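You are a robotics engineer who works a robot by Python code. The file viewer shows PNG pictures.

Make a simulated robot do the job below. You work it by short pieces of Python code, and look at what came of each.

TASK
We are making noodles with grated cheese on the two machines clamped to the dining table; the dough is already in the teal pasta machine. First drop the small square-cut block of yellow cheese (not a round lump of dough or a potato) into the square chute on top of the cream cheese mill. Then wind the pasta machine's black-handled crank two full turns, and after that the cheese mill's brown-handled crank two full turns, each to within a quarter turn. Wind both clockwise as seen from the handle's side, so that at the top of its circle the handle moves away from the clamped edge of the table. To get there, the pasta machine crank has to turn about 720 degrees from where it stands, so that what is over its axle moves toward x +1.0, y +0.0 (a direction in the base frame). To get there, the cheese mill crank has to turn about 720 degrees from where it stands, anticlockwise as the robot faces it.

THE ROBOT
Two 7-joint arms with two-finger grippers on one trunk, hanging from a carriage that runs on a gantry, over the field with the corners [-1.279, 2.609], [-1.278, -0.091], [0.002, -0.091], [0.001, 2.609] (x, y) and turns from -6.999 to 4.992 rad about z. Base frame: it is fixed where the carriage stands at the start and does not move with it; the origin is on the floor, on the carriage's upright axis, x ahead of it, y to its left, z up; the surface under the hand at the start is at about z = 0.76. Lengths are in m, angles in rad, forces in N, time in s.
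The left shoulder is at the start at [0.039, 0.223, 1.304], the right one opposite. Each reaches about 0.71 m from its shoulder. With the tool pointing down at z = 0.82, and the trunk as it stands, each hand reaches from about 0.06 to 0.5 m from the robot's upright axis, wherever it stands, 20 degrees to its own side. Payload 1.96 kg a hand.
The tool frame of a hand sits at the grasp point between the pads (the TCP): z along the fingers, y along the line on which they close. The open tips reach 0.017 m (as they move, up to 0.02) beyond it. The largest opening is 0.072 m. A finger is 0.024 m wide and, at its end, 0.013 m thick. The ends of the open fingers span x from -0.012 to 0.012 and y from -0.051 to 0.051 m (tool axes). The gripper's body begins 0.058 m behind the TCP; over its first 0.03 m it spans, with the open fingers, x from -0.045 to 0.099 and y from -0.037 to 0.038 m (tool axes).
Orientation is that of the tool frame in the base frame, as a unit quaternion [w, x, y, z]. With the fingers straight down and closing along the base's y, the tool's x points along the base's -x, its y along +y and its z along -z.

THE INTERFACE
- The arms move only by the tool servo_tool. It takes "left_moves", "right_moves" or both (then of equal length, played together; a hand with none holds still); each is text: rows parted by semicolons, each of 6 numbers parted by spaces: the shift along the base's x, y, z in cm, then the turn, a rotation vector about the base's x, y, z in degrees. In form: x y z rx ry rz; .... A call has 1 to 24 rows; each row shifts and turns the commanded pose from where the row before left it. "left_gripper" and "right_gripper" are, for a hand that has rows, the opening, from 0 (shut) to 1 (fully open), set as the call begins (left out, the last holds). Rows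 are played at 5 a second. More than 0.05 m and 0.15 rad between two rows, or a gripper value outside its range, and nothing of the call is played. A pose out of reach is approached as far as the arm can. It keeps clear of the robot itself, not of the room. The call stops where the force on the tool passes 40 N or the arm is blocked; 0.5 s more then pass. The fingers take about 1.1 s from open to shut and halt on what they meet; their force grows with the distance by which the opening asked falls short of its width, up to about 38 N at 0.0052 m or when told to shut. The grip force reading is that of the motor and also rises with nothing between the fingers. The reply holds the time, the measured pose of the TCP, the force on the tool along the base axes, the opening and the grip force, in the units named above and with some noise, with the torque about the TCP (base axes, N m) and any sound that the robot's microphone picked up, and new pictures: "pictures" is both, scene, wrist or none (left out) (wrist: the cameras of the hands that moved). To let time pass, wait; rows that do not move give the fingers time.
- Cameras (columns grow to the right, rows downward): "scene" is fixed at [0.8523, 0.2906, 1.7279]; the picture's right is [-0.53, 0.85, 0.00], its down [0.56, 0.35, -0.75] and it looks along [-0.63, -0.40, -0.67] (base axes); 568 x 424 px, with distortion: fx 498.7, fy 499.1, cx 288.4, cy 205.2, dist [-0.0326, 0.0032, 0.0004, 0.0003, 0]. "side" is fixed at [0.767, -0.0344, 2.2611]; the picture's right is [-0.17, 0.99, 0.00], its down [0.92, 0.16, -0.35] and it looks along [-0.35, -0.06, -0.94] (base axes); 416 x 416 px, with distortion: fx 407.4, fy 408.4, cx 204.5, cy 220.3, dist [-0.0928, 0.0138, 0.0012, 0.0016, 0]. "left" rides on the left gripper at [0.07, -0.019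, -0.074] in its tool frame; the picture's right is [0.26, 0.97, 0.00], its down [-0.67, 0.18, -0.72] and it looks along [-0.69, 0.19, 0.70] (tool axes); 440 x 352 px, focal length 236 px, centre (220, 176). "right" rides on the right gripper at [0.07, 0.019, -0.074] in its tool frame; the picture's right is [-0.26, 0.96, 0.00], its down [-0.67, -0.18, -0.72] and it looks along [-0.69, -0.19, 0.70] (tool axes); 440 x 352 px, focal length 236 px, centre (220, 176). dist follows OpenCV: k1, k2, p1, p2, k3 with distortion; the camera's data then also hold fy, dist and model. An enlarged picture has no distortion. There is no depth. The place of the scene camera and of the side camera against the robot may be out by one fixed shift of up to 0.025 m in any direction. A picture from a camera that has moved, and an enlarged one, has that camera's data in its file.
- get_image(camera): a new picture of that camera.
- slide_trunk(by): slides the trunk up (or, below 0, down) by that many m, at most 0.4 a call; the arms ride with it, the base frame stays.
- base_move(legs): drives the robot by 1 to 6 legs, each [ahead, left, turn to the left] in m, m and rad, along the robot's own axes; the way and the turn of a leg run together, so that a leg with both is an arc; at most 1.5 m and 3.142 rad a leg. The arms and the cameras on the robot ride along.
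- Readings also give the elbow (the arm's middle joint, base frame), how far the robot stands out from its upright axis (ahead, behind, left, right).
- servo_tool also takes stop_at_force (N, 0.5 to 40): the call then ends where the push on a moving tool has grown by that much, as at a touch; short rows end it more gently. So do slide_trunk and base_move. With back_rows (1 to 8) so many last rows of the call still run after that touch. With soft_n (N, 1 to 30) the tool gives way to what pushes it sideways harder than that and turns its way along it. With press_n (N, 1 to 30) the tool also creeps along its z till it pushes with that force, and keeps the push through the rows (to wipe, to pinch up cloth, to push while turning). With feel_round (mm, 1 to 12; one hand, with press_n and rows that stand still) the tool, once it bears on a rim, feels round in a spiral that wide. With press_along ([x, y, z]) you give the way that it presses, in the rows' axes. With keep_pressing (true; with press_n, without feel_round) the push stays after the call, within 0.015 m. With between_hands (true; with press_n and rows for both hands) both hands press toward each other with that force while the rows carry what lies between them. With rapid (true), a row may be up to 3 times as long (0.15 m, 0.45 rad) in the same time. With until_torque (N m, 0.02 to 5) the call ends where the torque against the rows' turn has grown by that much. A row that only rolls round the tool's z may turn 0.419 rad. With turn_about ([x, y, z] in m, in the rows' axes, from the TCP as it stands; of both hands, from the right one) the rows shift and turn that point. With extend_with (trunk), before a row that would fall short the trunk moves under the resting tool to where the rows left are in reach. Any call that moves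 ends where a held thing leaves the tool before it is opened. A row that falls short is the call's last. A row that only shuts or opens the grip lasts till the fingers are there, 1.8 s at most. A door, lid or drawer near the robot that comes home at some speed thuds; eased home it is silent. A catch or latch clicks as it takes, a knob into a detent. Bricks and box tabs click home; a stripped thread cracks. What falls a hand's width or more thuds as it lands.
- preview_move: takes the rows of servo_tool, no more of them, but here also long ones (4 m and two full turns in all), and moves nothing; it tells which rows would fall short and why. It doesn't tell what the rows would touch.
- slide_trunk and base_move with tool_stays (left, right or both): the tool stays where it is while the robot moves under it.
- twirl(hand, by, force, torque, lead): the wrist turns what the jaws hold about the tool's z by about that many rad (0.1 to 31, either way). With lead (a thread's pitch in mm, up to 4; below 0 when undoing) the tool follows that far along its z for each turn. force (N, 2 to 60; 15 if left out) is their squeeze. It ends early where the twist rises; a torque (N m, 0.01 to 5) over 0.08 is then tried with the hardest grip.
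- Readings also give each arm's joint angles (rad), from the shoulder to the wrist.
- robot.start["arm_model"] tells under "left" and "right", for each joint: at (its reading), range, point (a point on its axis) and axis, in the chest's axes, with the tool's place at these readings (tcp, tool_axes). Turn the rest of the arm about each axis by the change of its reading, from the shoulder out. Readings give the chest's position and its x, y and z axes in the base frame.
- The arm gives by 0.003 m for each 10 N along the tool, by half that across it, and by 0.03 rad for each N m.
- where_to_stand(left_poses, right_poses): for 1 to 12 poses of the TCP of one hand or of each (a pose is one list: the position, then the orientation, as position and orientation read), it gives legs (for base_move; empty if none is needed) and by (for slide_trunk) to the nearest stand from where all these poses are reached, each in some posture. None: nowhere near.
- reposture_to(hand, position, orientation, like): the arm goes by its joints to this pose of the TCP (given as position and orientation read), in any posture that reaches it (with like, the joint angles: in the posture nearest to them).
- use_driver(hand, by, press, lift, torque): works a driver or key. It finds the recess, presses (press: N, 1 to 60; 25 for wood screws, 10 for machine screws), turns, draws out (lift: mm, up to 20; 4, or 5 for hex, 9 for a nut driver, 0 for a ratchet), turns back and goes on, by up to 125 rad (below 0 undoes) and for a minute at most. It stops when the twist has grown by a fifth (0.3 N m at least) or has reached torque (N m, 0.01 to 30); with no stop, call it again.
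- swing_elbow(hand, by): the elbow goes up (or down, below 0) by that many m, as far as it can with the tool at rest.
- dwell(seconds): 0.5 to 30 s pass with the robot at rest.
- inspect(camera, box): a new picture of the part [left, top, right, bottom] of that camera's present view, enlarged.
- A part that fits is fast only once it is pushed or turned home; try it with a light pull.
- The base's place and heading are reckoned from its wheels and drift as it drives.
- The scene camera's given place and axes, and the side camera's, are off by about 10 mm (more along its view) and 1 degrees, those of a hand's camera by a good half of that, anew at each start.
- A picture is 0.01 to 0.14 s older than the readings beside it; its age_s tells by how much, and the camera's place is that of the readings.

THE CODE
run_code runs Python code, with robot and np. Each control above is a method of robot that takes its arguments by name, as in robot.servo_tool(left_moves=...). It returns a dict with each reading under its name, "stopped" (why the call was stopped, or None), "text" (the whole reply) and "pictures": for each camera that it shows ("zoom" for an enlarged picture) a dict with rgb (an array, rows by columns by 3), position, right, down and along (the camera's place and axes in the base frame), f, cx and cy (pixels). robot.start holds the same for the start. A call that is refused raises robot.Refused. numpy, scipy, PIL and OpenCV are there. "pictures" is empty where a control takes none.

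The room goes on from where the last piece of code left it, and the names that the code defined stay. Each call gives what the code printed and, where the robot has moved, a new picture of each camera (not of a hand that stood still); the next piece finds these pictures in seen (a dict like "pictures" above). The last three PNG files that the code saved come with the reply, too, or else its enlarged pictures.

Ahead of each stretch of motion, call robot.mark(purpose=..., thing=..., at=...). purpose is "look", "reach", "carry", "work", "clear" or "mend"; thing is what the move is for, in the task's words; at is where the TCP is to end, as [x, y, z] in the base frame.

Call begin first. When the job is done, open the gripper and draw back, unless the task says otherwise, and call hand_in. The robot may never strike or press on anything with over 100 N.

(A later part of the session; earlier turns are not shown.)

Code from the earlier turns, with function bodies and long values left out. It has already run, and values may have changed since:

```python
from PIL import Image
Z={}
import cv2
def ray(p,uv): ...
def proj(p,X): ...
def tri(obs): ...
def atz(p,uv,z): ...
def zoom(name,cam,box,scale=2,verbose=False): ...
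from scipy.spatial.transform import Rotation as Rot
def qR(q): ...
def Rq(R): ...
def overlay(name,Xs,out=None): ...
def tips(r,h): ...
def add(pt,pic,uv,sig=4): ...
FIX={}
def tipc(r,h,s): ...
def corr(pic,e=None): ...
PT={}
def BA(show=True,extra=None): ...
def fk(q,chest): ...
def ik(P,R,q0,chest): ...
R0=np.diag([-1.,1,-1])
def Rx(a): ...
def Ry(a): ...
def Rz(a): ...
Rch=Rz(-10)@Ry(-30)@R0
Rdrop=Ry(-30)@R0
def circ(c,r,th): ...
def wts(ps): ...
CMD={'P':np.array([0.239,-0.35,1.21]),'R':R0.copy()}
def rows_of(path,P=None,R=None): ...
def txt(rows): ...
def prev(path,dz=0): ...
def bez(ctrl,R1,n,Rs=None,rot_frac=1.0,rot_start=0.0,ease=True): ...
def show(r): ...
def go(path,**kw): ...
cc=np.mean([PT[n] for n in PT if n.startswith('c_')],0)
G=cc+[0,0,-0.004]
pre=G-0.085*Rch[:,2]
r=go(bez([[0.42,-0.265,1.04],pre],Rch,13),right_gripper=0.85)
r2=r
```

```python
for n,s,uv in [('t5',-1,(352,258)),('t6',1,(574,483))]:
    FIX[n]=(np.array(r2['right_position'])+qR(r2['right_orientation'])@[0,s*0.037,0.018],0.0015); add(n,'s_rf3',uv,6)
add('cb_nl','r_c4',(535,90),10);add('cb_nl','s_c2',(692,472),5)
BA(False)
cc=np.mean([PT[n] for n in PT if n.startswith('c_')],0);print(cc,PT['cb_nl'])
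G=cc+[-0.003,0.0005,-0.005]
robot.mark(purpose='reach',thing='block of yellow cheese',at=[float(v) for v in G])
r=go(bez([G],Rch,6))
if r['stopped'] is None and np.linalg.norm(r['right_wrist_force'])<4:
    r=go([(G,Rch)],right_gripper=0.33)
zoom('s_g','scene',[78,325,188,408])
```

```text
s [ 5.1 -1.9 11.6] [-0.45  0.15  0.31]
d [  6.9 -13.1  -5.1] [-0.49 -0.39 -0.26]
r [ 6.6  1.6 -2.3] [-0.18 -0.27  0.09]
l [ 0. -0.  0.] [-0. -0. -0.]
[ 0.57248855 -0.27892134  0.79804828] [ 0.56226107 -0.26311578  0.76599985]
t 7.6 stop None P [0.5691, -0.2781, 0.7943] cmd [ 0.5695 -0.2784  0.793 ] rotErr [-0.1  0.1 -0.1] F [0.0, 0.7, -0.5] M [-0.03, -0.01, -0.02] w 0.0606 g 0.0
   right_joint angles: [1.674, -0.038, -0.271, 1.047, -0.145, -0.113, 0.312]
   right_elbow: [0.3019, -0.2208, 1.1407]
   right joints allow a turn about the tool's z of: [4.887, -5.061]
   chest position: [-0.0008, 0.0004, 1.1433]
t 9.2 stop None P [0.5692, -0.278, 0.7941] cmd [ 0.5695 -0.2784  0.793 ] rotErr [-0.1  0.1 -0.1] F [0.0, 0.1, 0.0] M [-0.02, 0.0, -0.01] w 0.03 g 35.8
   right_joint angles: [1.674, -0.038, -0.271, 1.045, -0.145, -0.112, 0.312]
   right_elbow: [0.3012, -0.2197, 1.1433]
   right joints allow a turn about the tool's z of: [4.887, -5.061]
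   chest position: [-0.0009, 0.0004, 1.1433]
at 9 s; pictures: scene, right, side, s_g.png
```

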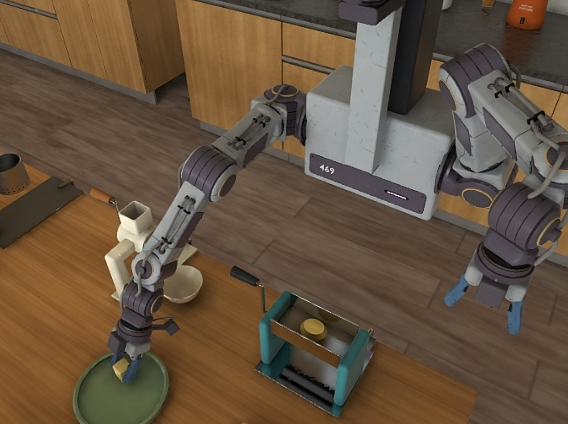

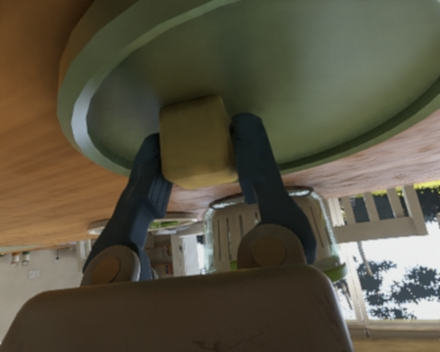

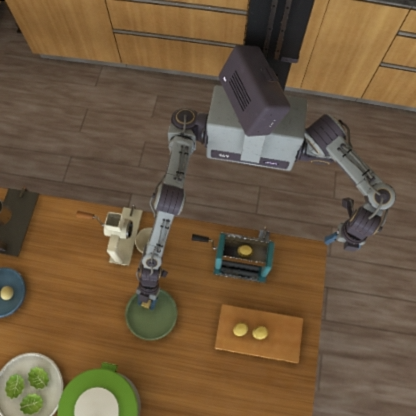

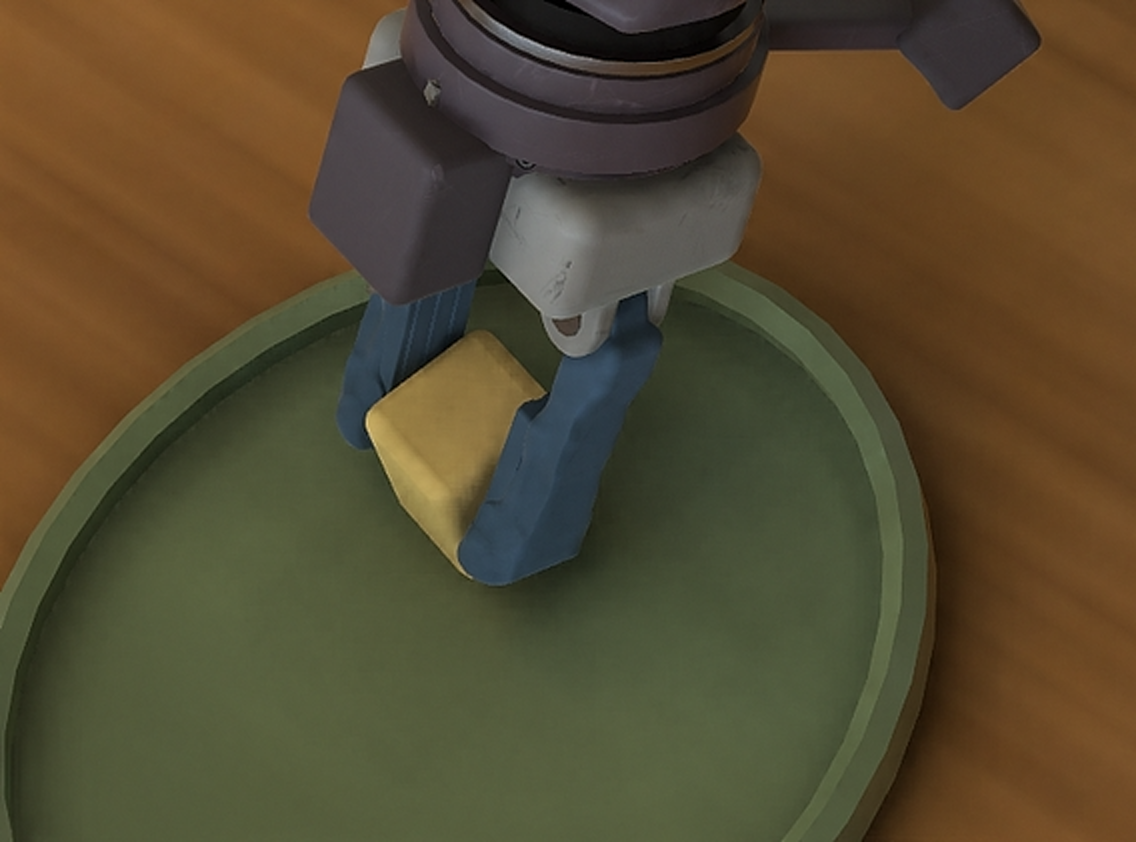

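```python
r3=r
zoom('r_g','right',[130,80,280,200])
def boxpts(lo,hi,n=4): return np.array(np.meshgrid(*[np.linspace(a,b,n) for a,b in zip(lo,hi)])).reshape(3,-1).T
def hand_pts(w):
    A=np.linspace(0,2*np.pi,16,endpoint=False)
    return {'fing':np.vstack([boxpts([-.012,w/2,-.058],[.012,w/2+.016,.02]),boxpts([-.012,-w/2-.016,-.058],[.012,-w/2,.02])]),
     'body':np.vstack([boxpts([-.045,-.038,-.09],[.03,.038,-.058],5)]+[np.c_[.045*np.cos(A),.045*np.sin(A),np.full(16,z)] for z in np.linspace(-.09,-.21,7)]),
     'cam':boxpts([.04,0,-.105],[.099,.038,-.058])}
def dbox(P,lo,hi): return np.linalg.norm(np.maximum(np.maximum(np.array(lo)-P,P-np.array(hi)),0),axis=1).min()
OB={'chute':([.312,-.452,.92],[.37,-.394,.981]),'drum':([.303,-.47,.863],[.379,-.372,.938]),'post':([.37,-.44,.76],[.435,-.405,.92]),
 'mhandle':([.328,-.556,.964],[.354,-.478,.99]),'phandle':([.333,-.152,.94],[.36,-.076,.966]),'pasta':([.28,-.062,.76],[.42,.13,.91]),'paxle':([.342,-.085,.863],[.351,-.06,.873]),'bowl':([.285,-.38,.76],[.397,-.27,.805]),'table':([.2,-2,0],[1.5,.3,.758])}
def clear(path,w,skip=()):
    H=hand_pts(w);out={}
    for P,R in path:
        for hn,hp in H.items():
            W=hp@R.T+P
            for on,(lo,hi) in OB.items():
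                if on in skip: continue
                d=dbox(W,lo,hi)
                if d<0.05: out[hn+'-'+on]=round(float(min(d,out.get(hn+'-'+on,9))),3)
    return out
ch=np.mean([PT['m_'+k] for k in('nr','nl','fl','fr')],0);print(ch)
H=ch+[-0.003,0,0.048]
path=bez([[0.545,-0.275,0.98],[0.40,-0.37,1.11],H],Rdrop,15,rot_start=0.15,rot_frac=0.9)
c=clear(path,0.03);print(c,np.abs(rows_of(path)).max(0))
if min(c.values())>0.01:
    robot.mark(purpose='carry',thing='block of yellow cheese',at=[float(v) for v in ch+[-0.003,0,0.026]])
    r=go(path)
    zoom('r_h','right',[110,20,310,180]);zoom('s_h','scene',[84,165,194,248]);zoom('d_h','side',[75,180,145,250])
```

```text
[ 0.34105096 -0.42334427  0.98002786]
{'fing-table': 0.026, 'fing-chute': 0.024, 'fing-mhandle': 0.028} [2.56693724e+00 1.78478120e+00 3.06718696e+00 5.65886576e-16
 1.86847938e-15 1.15437037e+00]
t 12.7 stop None P [0.3365, -0.4238, 1.0298] cmd [ 0.3381 -0.4233  1.028 ] rotErr [-0.3  0.1  0.1] F [-0.4, -0.3, -0.6] M [-0.01, -0.02, 0.01] w 0.03 g 36.2
   right_joint angles: [2.728, 0.106, -0.979, 2.173, -0.703, -0.201, -0.606]
   right_elbow: [0.1557, -0.2709, 1.3716]
   right joints allow a turn about the tool's z of: [3.665, -2.443]
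   chest position: [-0.0009, 0.0004, 1.1433]
at 13 s; pictures: scene, right, side, r_h.png, s_h.png, d_h.png
```

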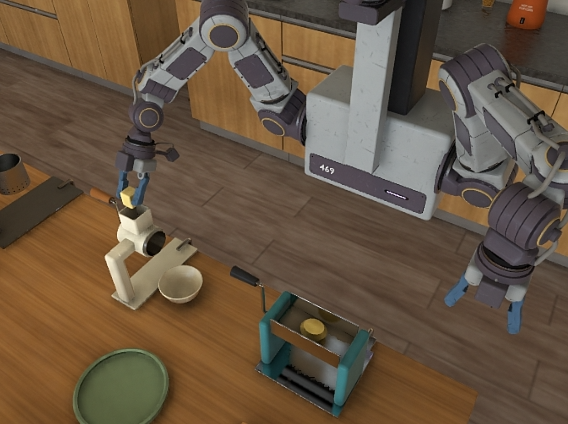

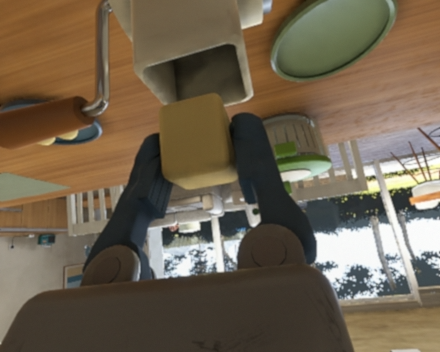

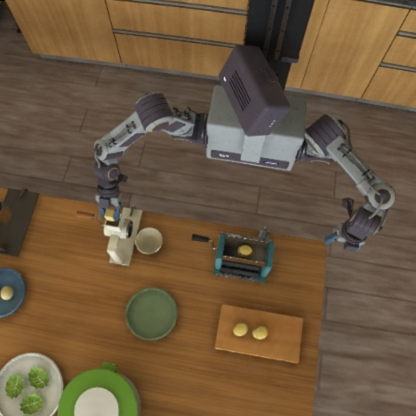

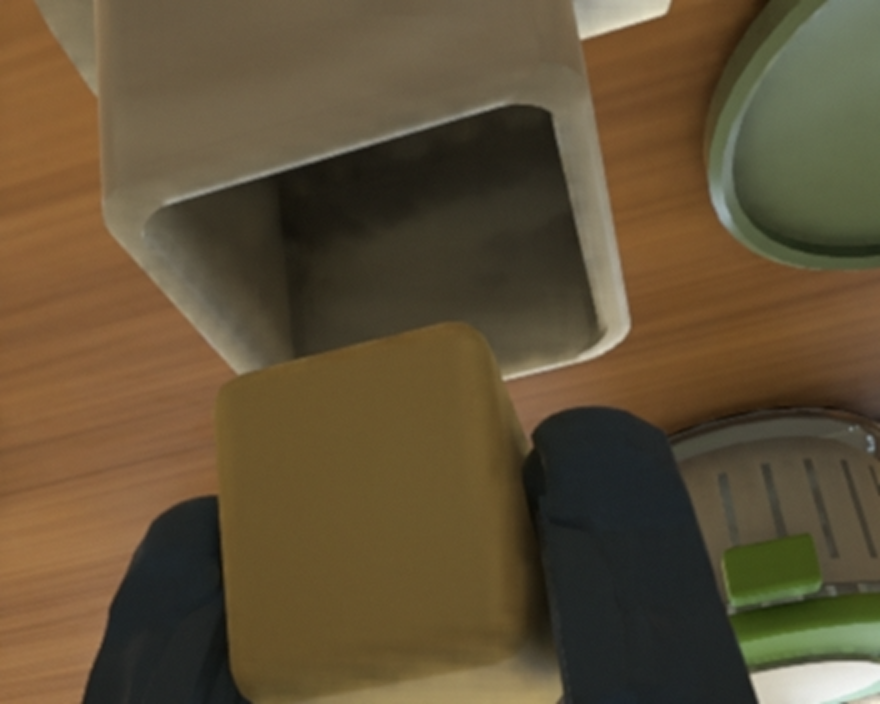

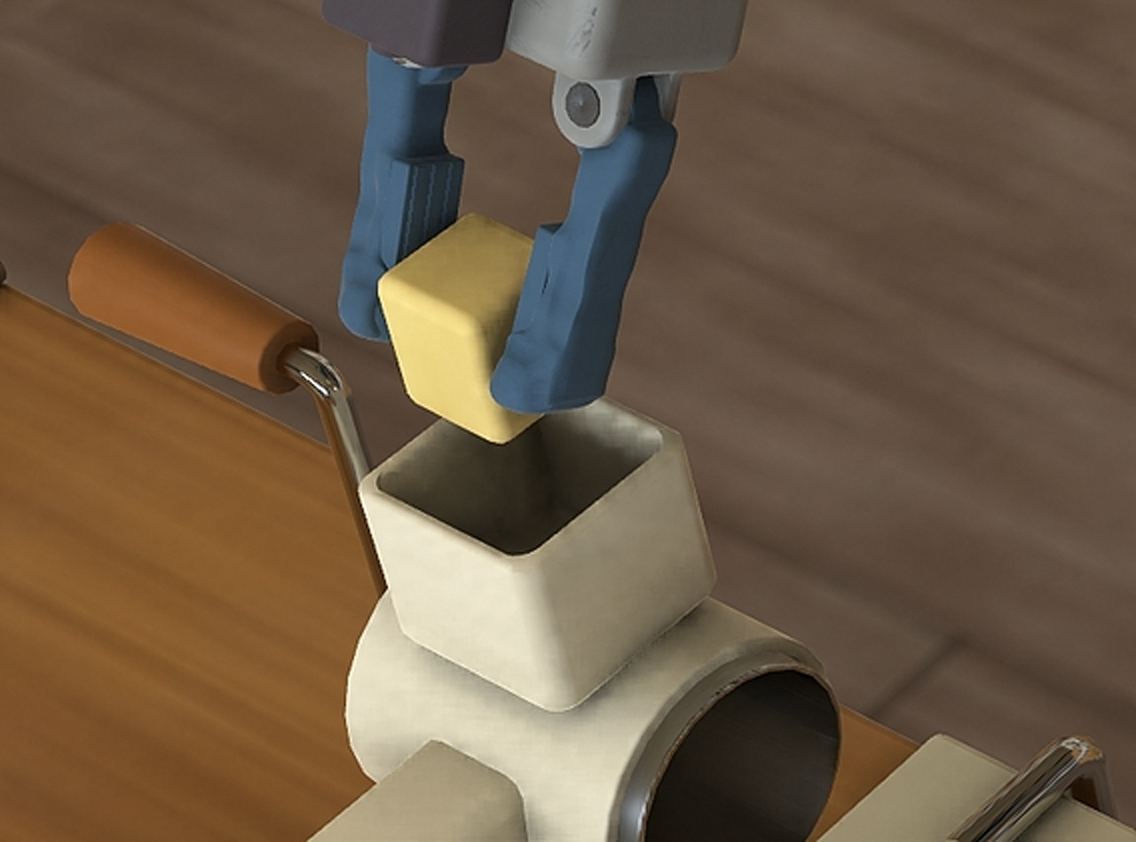

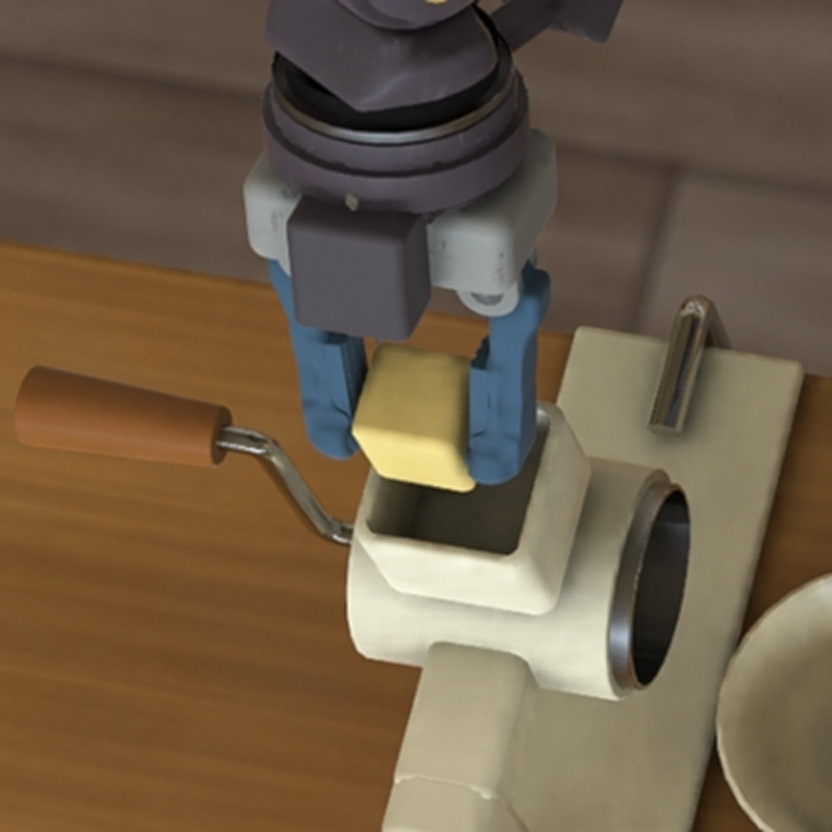

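```python
r4=r
for n,uv in [('m_nr',(150,215)),('m_nl',(543,104)),('m_fl',(600,345))]:
    print(n,proj(corr('r_h'),PT[n]).round(),uv); add(n,'r_h',uv,10)
add('h_nr','s_h',(470,214),5);add('h_nr','d_h',(382,347),5)
add('h_fr','s_h',(381,280),5);add('h_fr','d_h',(355,425),5)
add('hb_fl','s_h',(502,442),5);add('hb_fl','d_h',(471,488),5)
BA()
zoom('r_mc','right',[0,0,190,152])
```

```text
m_nr [113. 202.] (150, 215)
m_nl [524.  84.] (543, 104)
m_fl [581. 334.] (600, 345)
s [ 7.2 -0.5 11.6] [-0.31  0.03  0.29]
d [  7.8 -12.2  -5.2] [-0.44 -0.41 -0.31]
r [ 7.3  3.6 -3.4] [-0.29 -0.12 -0.01]
l [-0.  0. -0.] [ 0.  0. -0.]
m_nr [ 0.3207 -0.4432  0.9829] [0.5, 0.6, 0.4, 0.8, 2.0] [2.  2.5 2.6]
m_nl [ 0.3204 -0.3999  0.9837] [0.3, 0.4, 0.3, 0.8, 0.8] [2.  2.4 2.5]
m_fl [ 0.3641 -0.4005  0.9832] [0.4, 0.8, 0.2, 0.9, 1.1] [1.9 2.4 2.5]
m_fr [ 0.3636 -0.4437  0.983 ] [0.8, 0.5, 1.1, 0.5] [1.9 2.5 2.5]
m_hin [ 0.3422 -0.4934  0.9801] [0.4, 0.3, 0.2] [2.  2.7 2.7]
m_hout [ 0.3426 -0.5528  0.9796] [1.0, 0.9, 0.6] [2.  2.9 2.8]
m_bend [ 0.3422 -0.4803  0.9797] [0.3, 0.5, 0.1] [2.1 2.9 3. ]
m_ax [ 0.3424 -0.4807  0.9046] [0.8, 0.6] [2.4 3.2 4.3]
p_hin [ 0.3471 -0.0922  0.9556] [0.4, 0.4, 0.5] [2.  1.7 3. ]
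p_hout [ 0.3472 -0.1499  0.955 ] [0.3, 0.7, 0.1] [1.9 1.8 2.9]
p_bend [ 0.347  -0.0804  0.9542] [0.1, 0.3, 0.2] [2.1 1.8 3.2]
p_ax [ 0.3479 -0.0793  0.871 ] [0.4, 0.2, 0.4] [2.2 1.9 3.6]
p_base [ 0.4166 -0.0606  0.7625] [0.4, 0.2, 0.3] [2.  1.9 3.8]
m_b1 [ 0.4411 -0.3833  0.7651] [0.4, 0.3, 0.3, 0.1] [2.  2.6 3.4]
m_cl [ 0.2468 -0.4225  0.7732] [0.7, 0.7, 1.0, 0.7] [2.2 2.9 4.2]
c_nr [ 0.5569 -0.2888  0.8007] [0.5, 0.4, 0.4] [1.7 2.4 3.2]
c_nl [ 0.5621 -0.262   0.8012] [0.2, 0.9, 0.4] [1.7 2.3 3.2]
c_fl [ 0.5878 -0.2671  0.8005] [0.8, 0.3, 0.6] [1.7 2.3 3.3]
c_fr [ 0.5833 -0.294   0.8001] [0.5, 0.3, 0.4] [1.7 2.4 3.2]
k1 [ 0.2123 -0.8252  0.7623] [0.2, 0.2] [4.6 7.4 7.7]
k2 [ 0.4849 -0.8216  0.7682] [0.4, 0.4] [3.1 6.6 6.8]
t1 [ 0.2387 -0.393   1.1936] [0.7, 1.2] [1.6 1.7 1.7]
t2 [ 0.2389 -0.308   1.1938] [0.5, 0.5] [1.5 1.5 1.7]
t3 [0.3484 0.2581 1.3021] [0.3, 0.7] [1.7 1.4 1.7]
t4 [0.3484 0.3441 1.3025] [0.1, 0.6] [1.7 1.5 1.7]
t5 [ 0.5289 -0.3117  0.847 ] [0.7] [1.3 1.5 1.6]
t6 [ 0.5421 -0.2377  0.8462] [0.3] [1.2 1.3 1.4]
cb_nl [ 0.5622 -0.2623  0.7686] [0.2, 0.3] [1.7 2.3 3.4]
h_nr [ 0.3265 -0.4366  1.0356] [0.0, 0.0] [2.5 3.1 3.5]
h_fr [ 0.3503 -0.4389  1.0335] [0.2, 0.3] [2.4 3.1 3.6]
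hb_fl [ 0.3522 -0.4116  1.0018] [0.1, 0.1] [2.4 3.1 3.7]
at 13 s; pictures: r_mc.png
```

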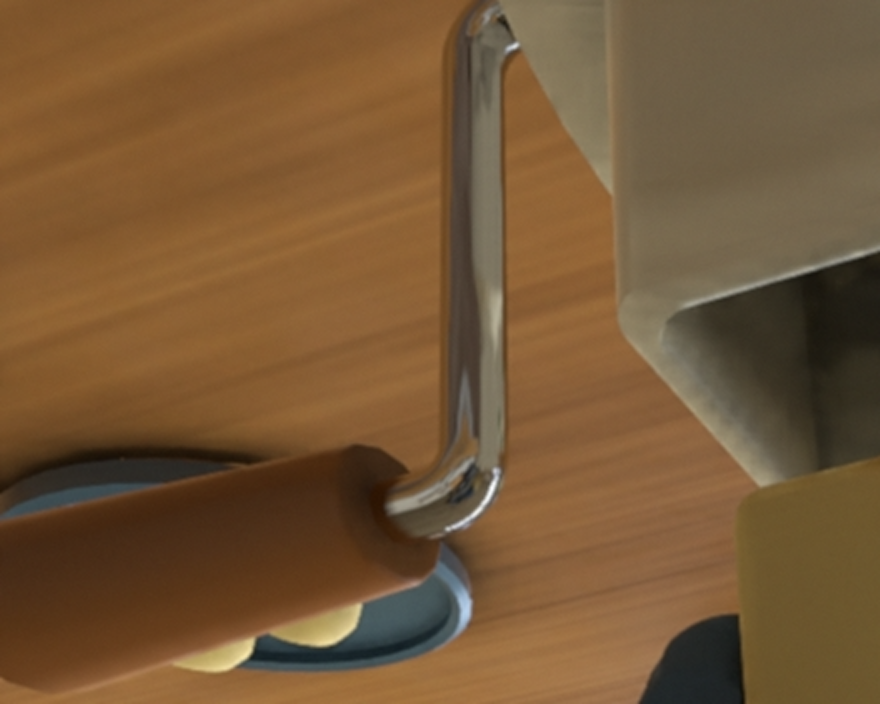

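```python
add('m_hin','r_mc',(393,513),8);add('m_ax','r_mc',(478,28),10);add('m_bend','r_mc',(472,488),10)
D=CMD['P']+[0.0025,0.0025,-0.0205]
r=go(bez([D],Rdrop,4))
if r['stopped'] is None and np.linalg.norm(r['right_wrist_force'])<3:
    robot.mark(purpose='clear',thing='block of yellow cheese',at=[float(v) for v in D])
    r=go([(D,Rdrop)],right_gripper=0.7)
zoom('r_h2','right',[110,50,310,210]);zoom('s_h2','scene',[84,165,194,248]);zoom('d_h2','side',[75,180,145,250])
```

```text
t 14.0 stop None P [0.34, -0.4222, 1.0062] cmd [ 0.3406 -0.4208  1.0075] rotErr [-0.2  0.1 -0.1] F [-0.5, -0.7, -0.4] M [0.0, -0.02, 0.07] w 0.03 g 36.9
   right_joint angles: [2.672, 0.143, -0.946, 2.176, -0.691, -0.127, -0.62]
   right_elbow: [0.1685, -0.2849, 1.363]
   right joints allow a turn about the tool's z of: [3.665, -2.443]
   chest position: [-0.0009, 0.0004, 1.1433]
t 14.8 stop None P [0.3401, -0.422, 1.0061] cmd [ 0.3406 -0.4208  1.0075] rotErr [-0.2  0.1 -0.1] F [-0.4, -0.4, 0.1] M [0.0, 0.03, -0.03] w 0.0505 g 0.0
   right_joint angles: [2.672, 0.143, -0.946, 2.178, -0.691, -0.127, -0.62]
   right_elbow: [0.1685, -0.2849, 1.363]
   right joints allow a turn about the tool's z of: [3.665, -2.443]
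   chest position: [-0.0009, 0.0004, 1.1433]
at 15 s; pictures: scene, right, side, r_h2.png, s_h2.png, d_h2.png
```

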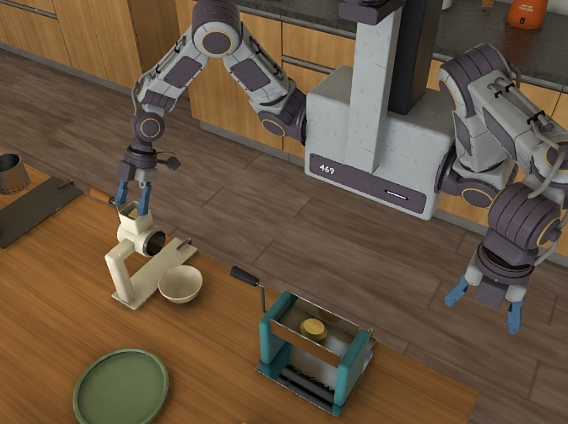

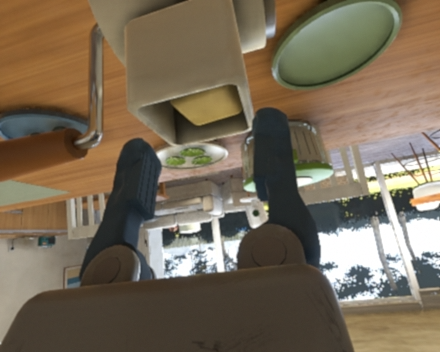

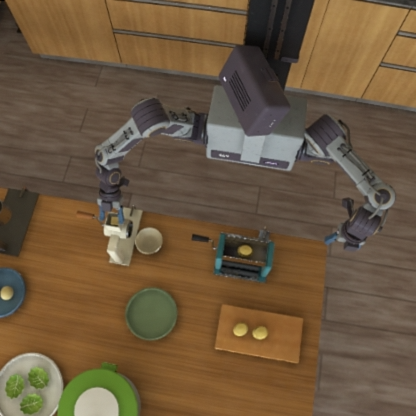

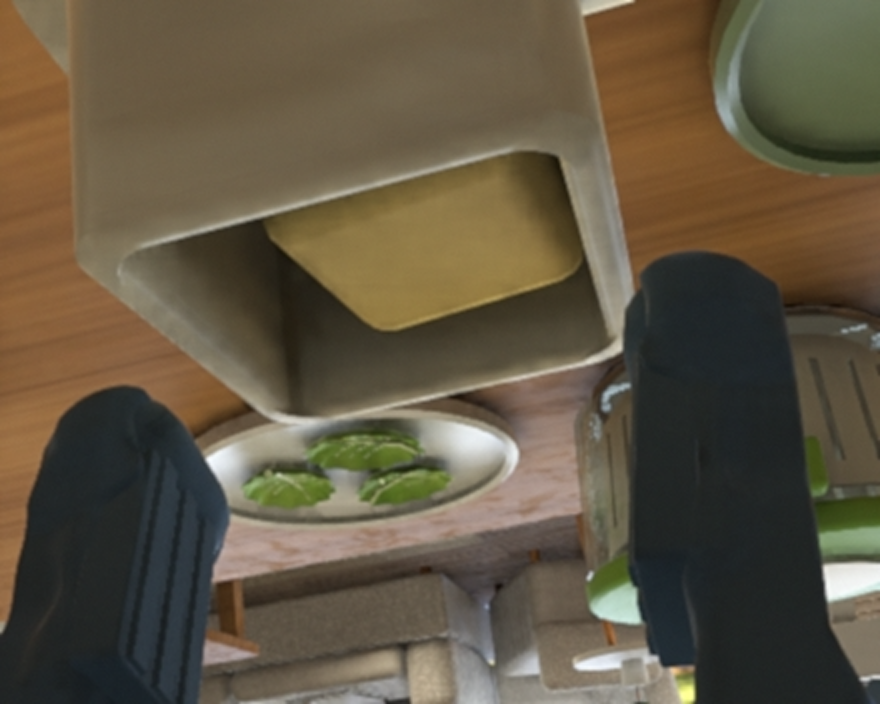

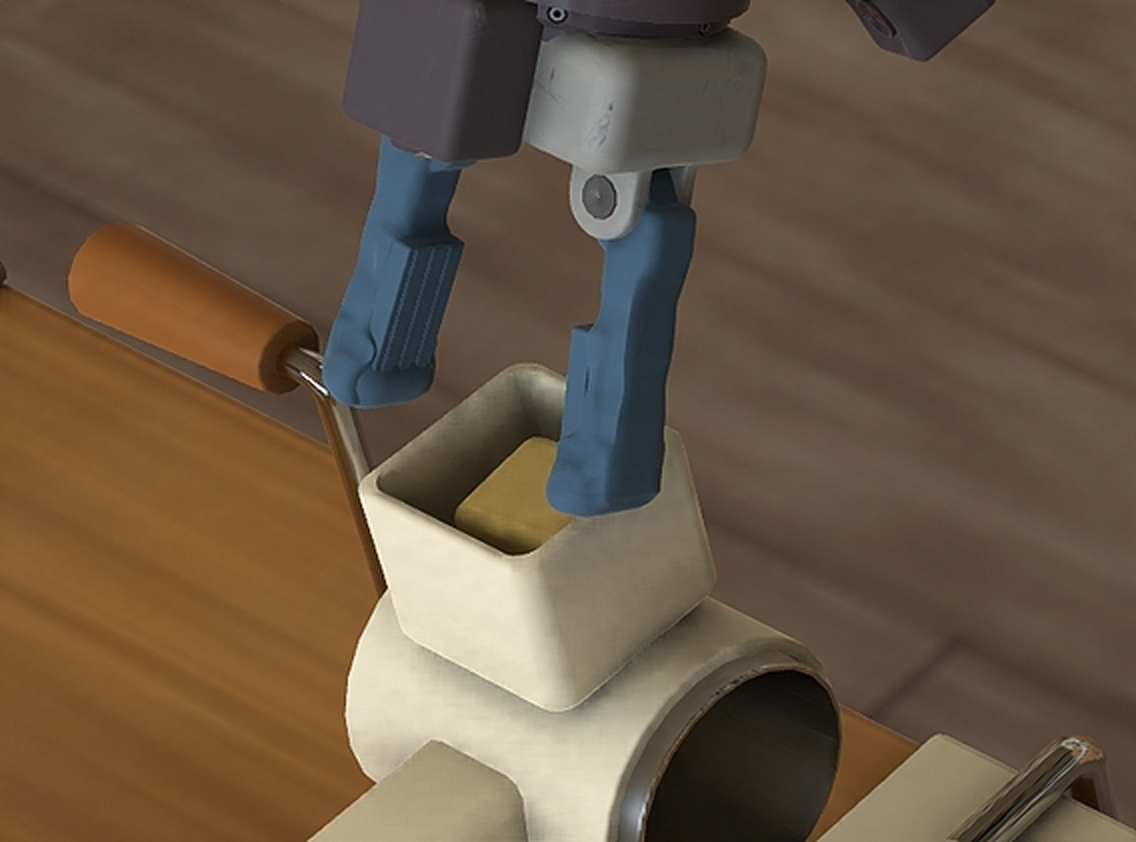

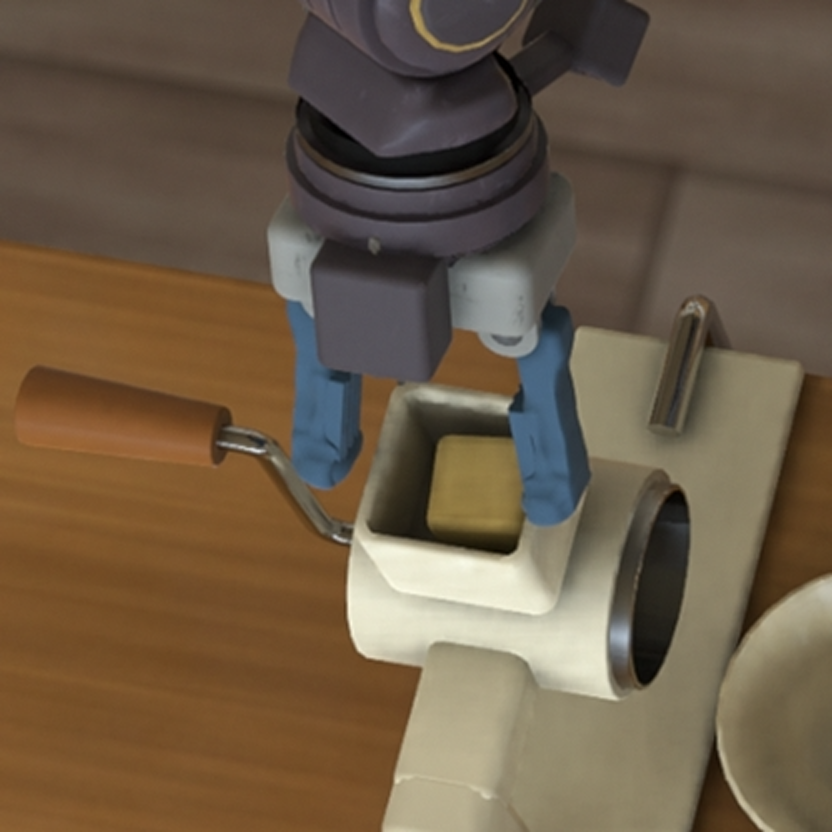

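```python
r5=r
zoom('r_mc2','right',[0,15,210,183])
Rp=Rx(22)@Rz(90)@R0
GP=np.array([0.347,-0.125,0.956])
pre=GP-0.055*Rp[:,2]
path=bez([[0.335,-0.41,1.07],[0.345,-0.20,1.07],pre],Rp,18,rot_start=0.03,rot_frac=1.0)
c=clear(path,0.05);print(c,max(np.linalg.norm(x[3:]) for x in rows_of(path)))
print(clear([(circ([0.347,-0.125,0.871],0.085,t),Rp) for t in range(0,360,15)],0.024,skip=('phandle',)))
if min(c.values())>0.005:
    robot.mark(purpose='reach',thing="pasta machine's black-handled crank",at=[float(v) for v in GP])
    r=go(path)
    zoom('r_p3','right',[110,0,330,176]);zoom('s_p3','scene',[195,225,325,322])
```

```text
{'fing-chute': 0.011, 'fing-mhandle': 0.019, 'fing-phandle': 0.021} 6.702638865112556
{'fing-pasta': 0.044, 'body-pasta': 0.043, 'fing-table': 0.005, 'body-paxle': 0.02, 'cam-bowl': 0.028, 'cam-table': 0.045}
t 18.9 stop None P [0.3479, -0.1464, 1.0081] cmd [ 0.347  -0.1456  1.007 ] rotErr [-0.1  0.   0.3] F [0.0, 0.1, -0.6] M [0.0, -0.02, 0.01] w 0.0505 g 0.1
   right_joint angles: [2.677, -0.201, -0.265, 2.089, -0.806, -0.538, -1.274]
   right_elbow: [0.1796, -0.1764, 1.3595]
   right joints allow a turn about the tool's z of: [4.538, -1.222]
   chest position: [-0.0009, 0.0004, 1.1434]
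at 19 s; pictures: scene, right, side, r_mc2.png, r_p3.png, s_p3.png
```

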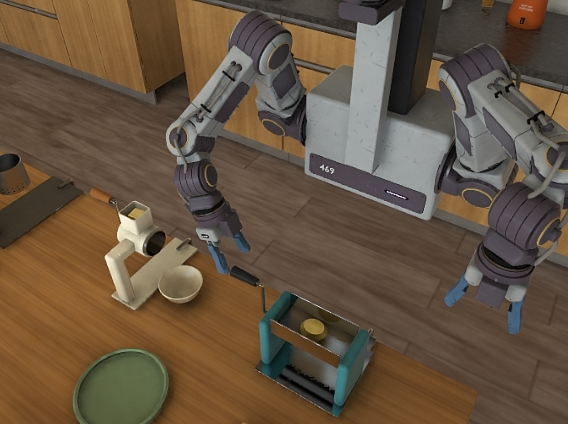

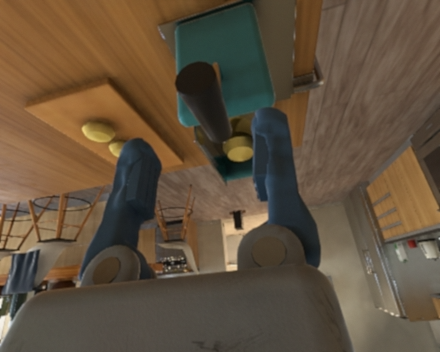

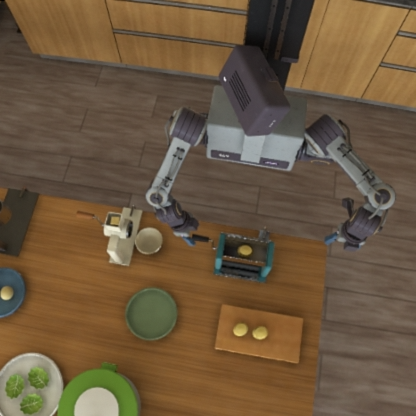

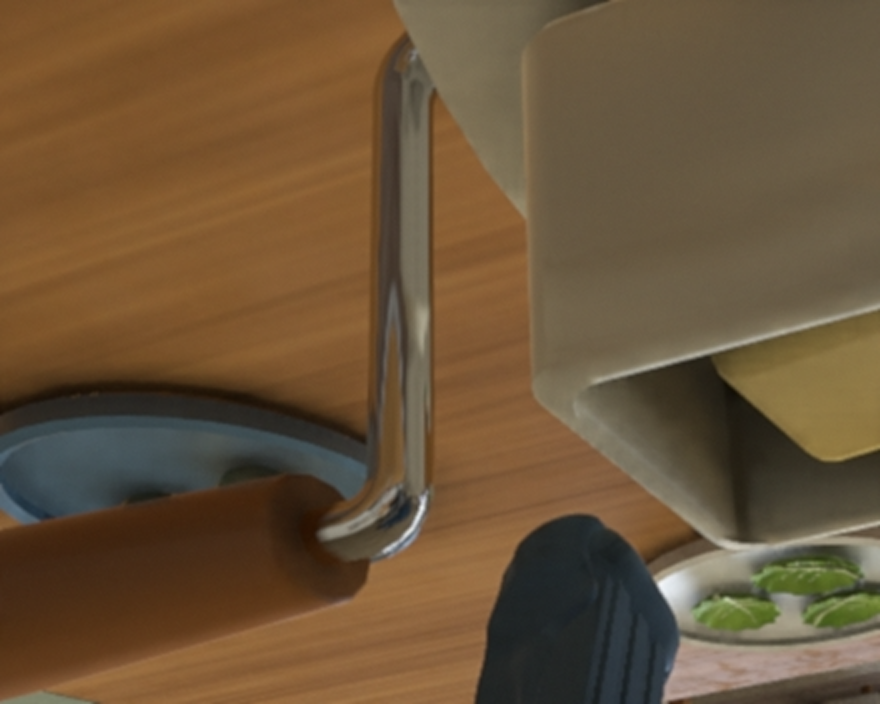

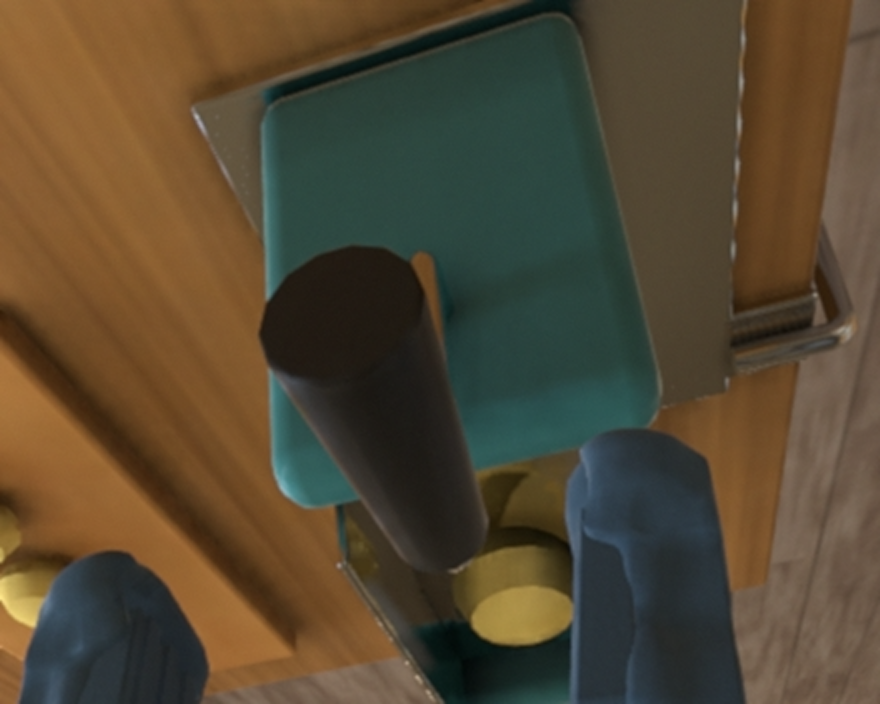

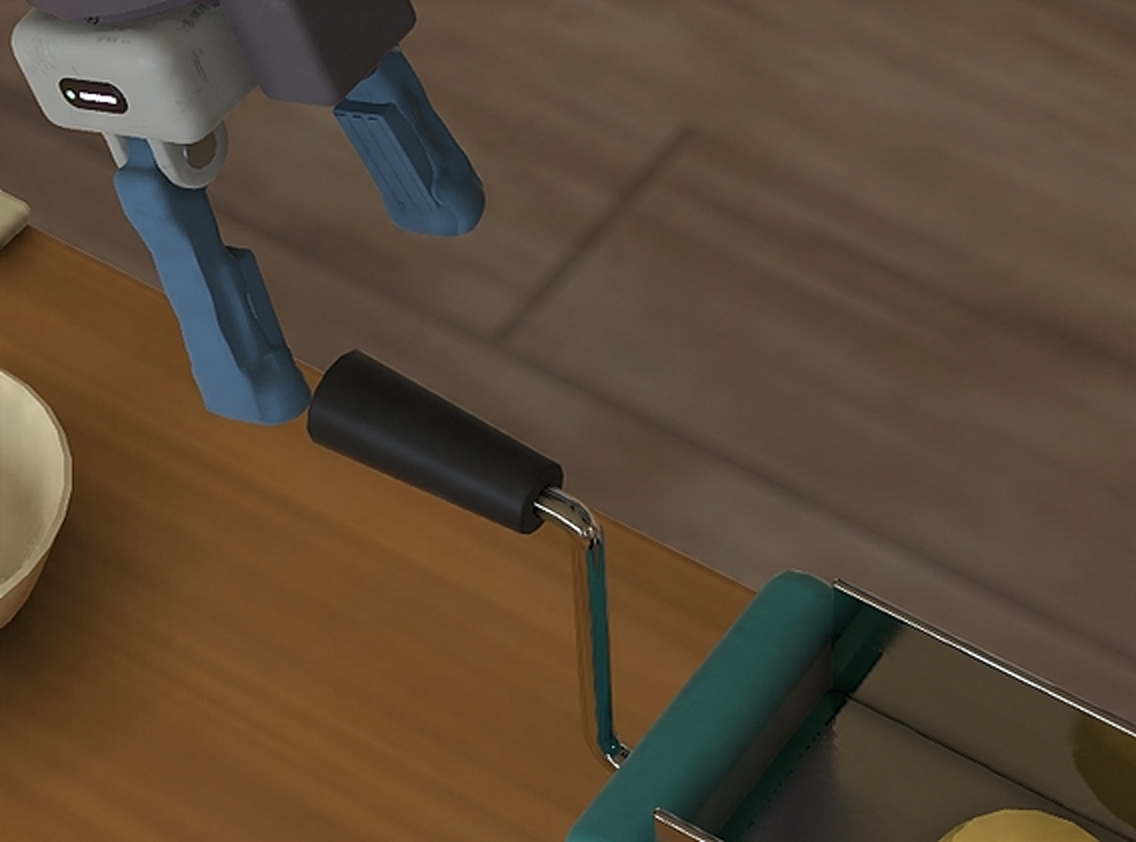

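```python
r6=r
for n,pic,uv,s in [('p_hout','r_p3',(343,314),8),('p_hin','r_p3',(438,532),8),('p_base','r_p3',(194,108),4),('p_ax','r_p3',(422,268),6),('m_hin','r_mc2',(322,539),8),('m_bend','r_mc2',(396,512),10),('m_ax','r_mc2',(408,68),10)]:
    print(n,proj(corr(pic),PT[n]).round(),uv); add(n,pic,uv,s)
add('p_wall','r_p2',(630,178),6);add('p_wall','d_p2',(409,456),6)
for n,s,uv in [('t7',-1,(262,406)),('t8',1,(440,218))]:
    FIX[n]=(np.array(r6['right_position'])+qR(r6['right_orientation'])@[0,s*0.0315,0.0185],0.0015); print(proj(corr('s_p3'),FIX[n][0]),uv); add(n,'s_p3',uv,8)
BA()
zoom('d_p3','side',[170,205,240,275])
# overlay of the crank model
for pic in ('s_p2','r_p2'):
    p=corr(pic);im=p['rgb'].copy();h=PT['p_hin']
    L=[PT['p_hout'],[h[0],-0.0795,h[2]],[h[0],-0.0795,h[2]-0.085],[h[0],-0.058,h[2]-0.085]]
    cv2.polylines(im,[np.array([proj(p,x) for x in L]).round().astype(np.int32)],False,(255,0,0),1);Image.fromarray(im).save('o_'+pic+'.png')
```

```text
p_hout [338. 275.] (343, 314)
p_hin [444. 515.] (438, 532)
p_base [191.  92.] (194, 108)
p_ax [419. 240.] (422, 268)
m_hin [318. 539.] (322, 539)
m_bend [404. 515.] (396, 512)
m_ax [406.  50.] (408, 68)
[275.35048525 405.38668056] (262, 406)
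[441.39881141 224.92137721] (440, 218)
s [ 6.3  0.4 11.6] [-0.23  0.16  0.19]
d [  4.9 -10.3  -5.5] [-0.33 -0.21 -0.33]
r [ 8.4  3.1 -4.9] [-0.25 -0.08  0.17]
l [ 0. -0. -0.] [-0.  0. -0.]
m_nr [ 0.3196 -0.4415  0.9829] [0.4, 0.6, 0.2, 0.6, 2.0] [0.9 1.2 1.6]
m_nl [ 0.3194 -0.3982  0.9839] [0.4, 0.4, 0.5, 1.0, 0.6] [0.8 1.1 1.5]
m_fl [ 0.3631 -0.3988  0.9834] [0.3, 0.8, 0.2, 1.2, 1.0] [0.8 1.1 1.5]
m_fr [ 0.3625 -0.442   0.9832] [0.9, 0.5, 1.1, 0.8] [0.9 1.3 1.6]
m_hin [ 0.3411 -0.4914  0.98  ] [0.3, 0.5, 0.4, 1.1, 0.1] [0.9 1.3 1.6]
m_hout [ 0.3414 -0.5511  0.9794] [1.0, 1.0, 0.7] [1.1 1.7 2. ]
m_bend [ 0.3408 -0.479   0.9792] [0.3, 0.4, 0.4, 0.3, 0.7] [1.1 1.4 1.7]
m_ax [ 0.3411 -0.4781  0.9061] [0.7, 0.7, 0.6, 1.0] [1.6 1.8 2.9]
p_hin [ 0.3466 -0.0903  0.9571] [0.6, 0.5, 0.8, 0.6] [0.9 0.9 1.5]
p_hout [ 0.3465 -0.1479  0.9564] [0.5, 0.5, 0.4, 1.4] [0.7 0.8 1.5]
p_bend [ 0.3463 -0.0785  0.9556] [0.1, 0.2, 0.0] [1.1 1.  1.8]
p_ax [ 0.3473 -0.077   0.8737] [0.7, 0.3, 0.7, 1.2] [1.1 1.1 2.1]
p_base [ 0.4155 -0.0585  0.7645] [0.3, 0.1, 0.3, 0.4] [1.1 1.1 2.1]
m_b1 [ 0.4397 -0.381   0.7659] [0.5, 0.4, 0.3, 0.3] [1.3 1.4 2.3]
m_cl [ 0.2455 -0.4199  0.7742] [0.7, 0.7, 1.0, 0.9] [1.1 1.6 3.5]
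c_nr [ 0.5554 -0.2867  0.8011] [0.4, 0.4, 0.4] [1.1 1.3 1.9]
c_nl [ 0.5606 -0.26    0.8017] [0.2, 0.8, 0.4] [1.1 1.2 1.8]
c_fl [ 0.5862 -0.2651  0.8009] [0.8, 0.4, 0.6] [1.2 1.3 1.9]
c_fr [ 0.5817 -0.2919  0.8005] [0.5, 0.3, 0.3] [1.2 1.4 1.9]
k1 [ 0.211  -0.8218  0.7631] [0.1, 0.1] [3.5 5.6 6.7]
k2 [ 0.4831 -0.8185  0.7681] [0.4, 0.4] [2.5 5.  5.9]
t1 [ 0.2382 -0.3924  1.1935] [1.0, 1.0] [1.6 1.6 1.6]
t2 [ 0.2384 -0.3073  1.1938] [0.6, 0.4] [1.5 1.4 1.7]
t3 [0.3481 0.2586 1.3025] [0.2, 0.8] [1.7 1.4 1.7]
t4 [0.3481 0.3446 1.3031] [0.1, 0.8] [1.8 1.6 1.8]
t5 [ 0.5276 -0.3109  0.8466] [0.7] [1.6 1.3 1.4]
t6 [ 0.5411 -0.2368  0.8461] [1.0] [1.5 1.7 1.4]
cb_nl [ 0.5606 -0.2602  0.7692] [0.2, 0.3] [1.2 1.3 2. ]
h_nr [ 0.3256 -0.435   1.0356] [0.0, 0.0] [1.9 2.4 3.1]
h_fr [ 0.3493 -0.4373  1.0335] [0.2, 0.3] [1.9 2.4 3.1]
hb_fl [ 0.3512 -0.4099  1.0019] [0.1, 0.1] [1.9 2.4 3.3]
p_wall [ 0.3464 -0.0583  0.8726] [0.1, 0.3] [1.2 1.6 2.8]
t7 [ 0.3796 -0.1398  0.991 ] [0.4] [1.3 1.4 1.4]
t8 [ 0.3156 -0.1396  0.9914] [0.8] [1.5 1.3 1.5]
at 19 s; pictures: d_p3.png, o_s_p2.png, o_r_p2.png
```

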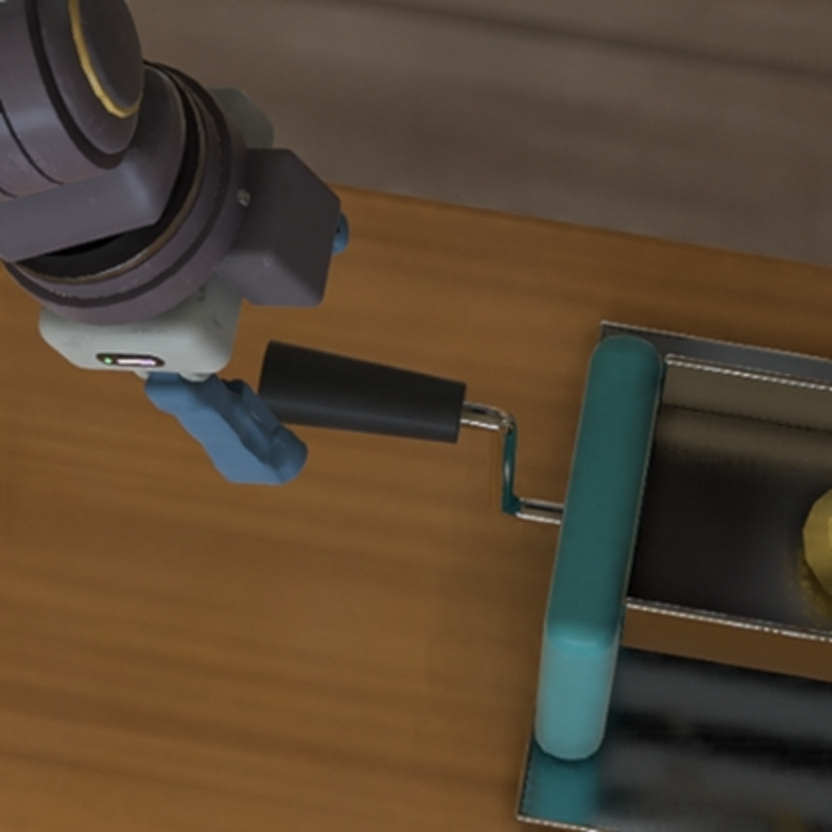

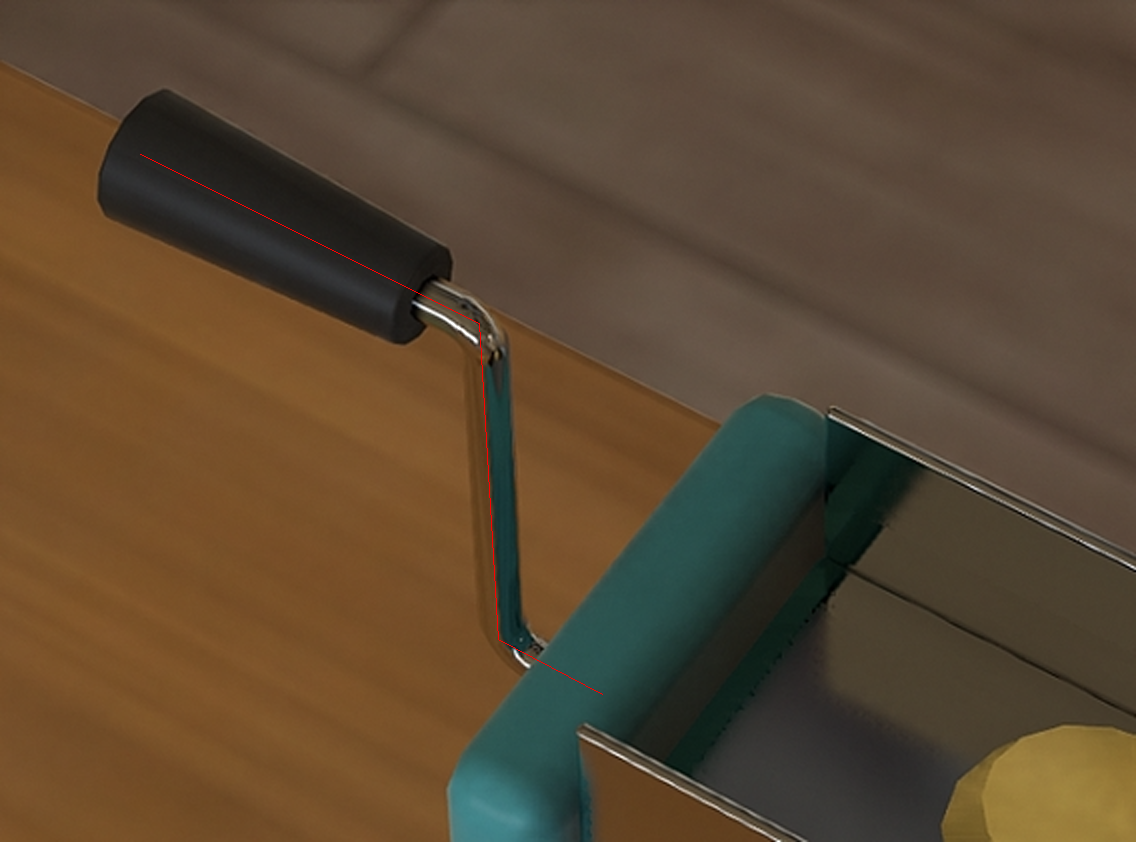

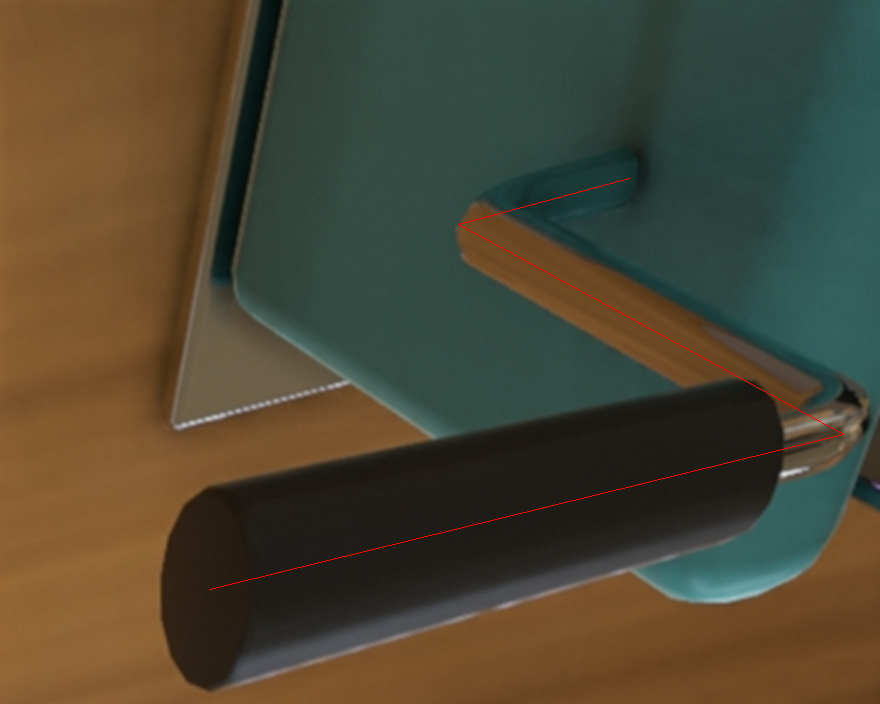

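```python
GP=np.array([0.3463,-0.123,0.9605])
robot.mark(purpose='reach',thing="pasta machine's black-handled crank",at=[float(v) for v in GP])
r=go(bez([GP],Rp,5))
if r['stopped'] is None and np.linalg.norm(r['right_wrist_force'])<4:
    r=go([(GP,Rp)],right_gripper=0.0)
zoom('r_p4','right',[110,60,310,220]);zoom('s_p4','scene',[195,225,325,322])
```

```text
t 20.4 stop None P [0.3455, -0.1231, 0.96] cmd [ 0.3463 -0.123   0.9605] rotErr [-0.1  0.   0.3] F [0.2, -0.3, -0.1] M [-0.01, -0.02, 0.01] w 0.0505 g 0.0
   right_joint angles: [2.56, -0.182, -0.131, 2.101, -0.663, -0.386, -1.302]
   right_elbow: [0.2022, -0.178, 1.3427]
   right joints allow a turn about the tool's z of: [4.538, -1.745]
   chest position: [-0.0009, 0.0004, 1.1436]
t 21.8 stop None P [0.3476, -0.1221, 0.9607] cmd [ 0.3463 -0.123   0.9605] rotErr [-0.1 -0.1  0.3] F [3.0, -0.2, 0.2] M [-0.01, -0.03, 0.0] w 0.0179 g 38.3
   right_joint angles: [2.557, -0.182, -0.131, 2.098, -0.661, -0.386, -1.302]
   right_elbow: [0.2059, -0.1809, 1.3452]
   right joints allow a turn about the tool's z of: [4.538, -1.745]
   chest position: [-0.0006, 0.0004, 1.1436]
at 22 s; pictures: scene, right, side, r_p4.png, s_p4.png
```

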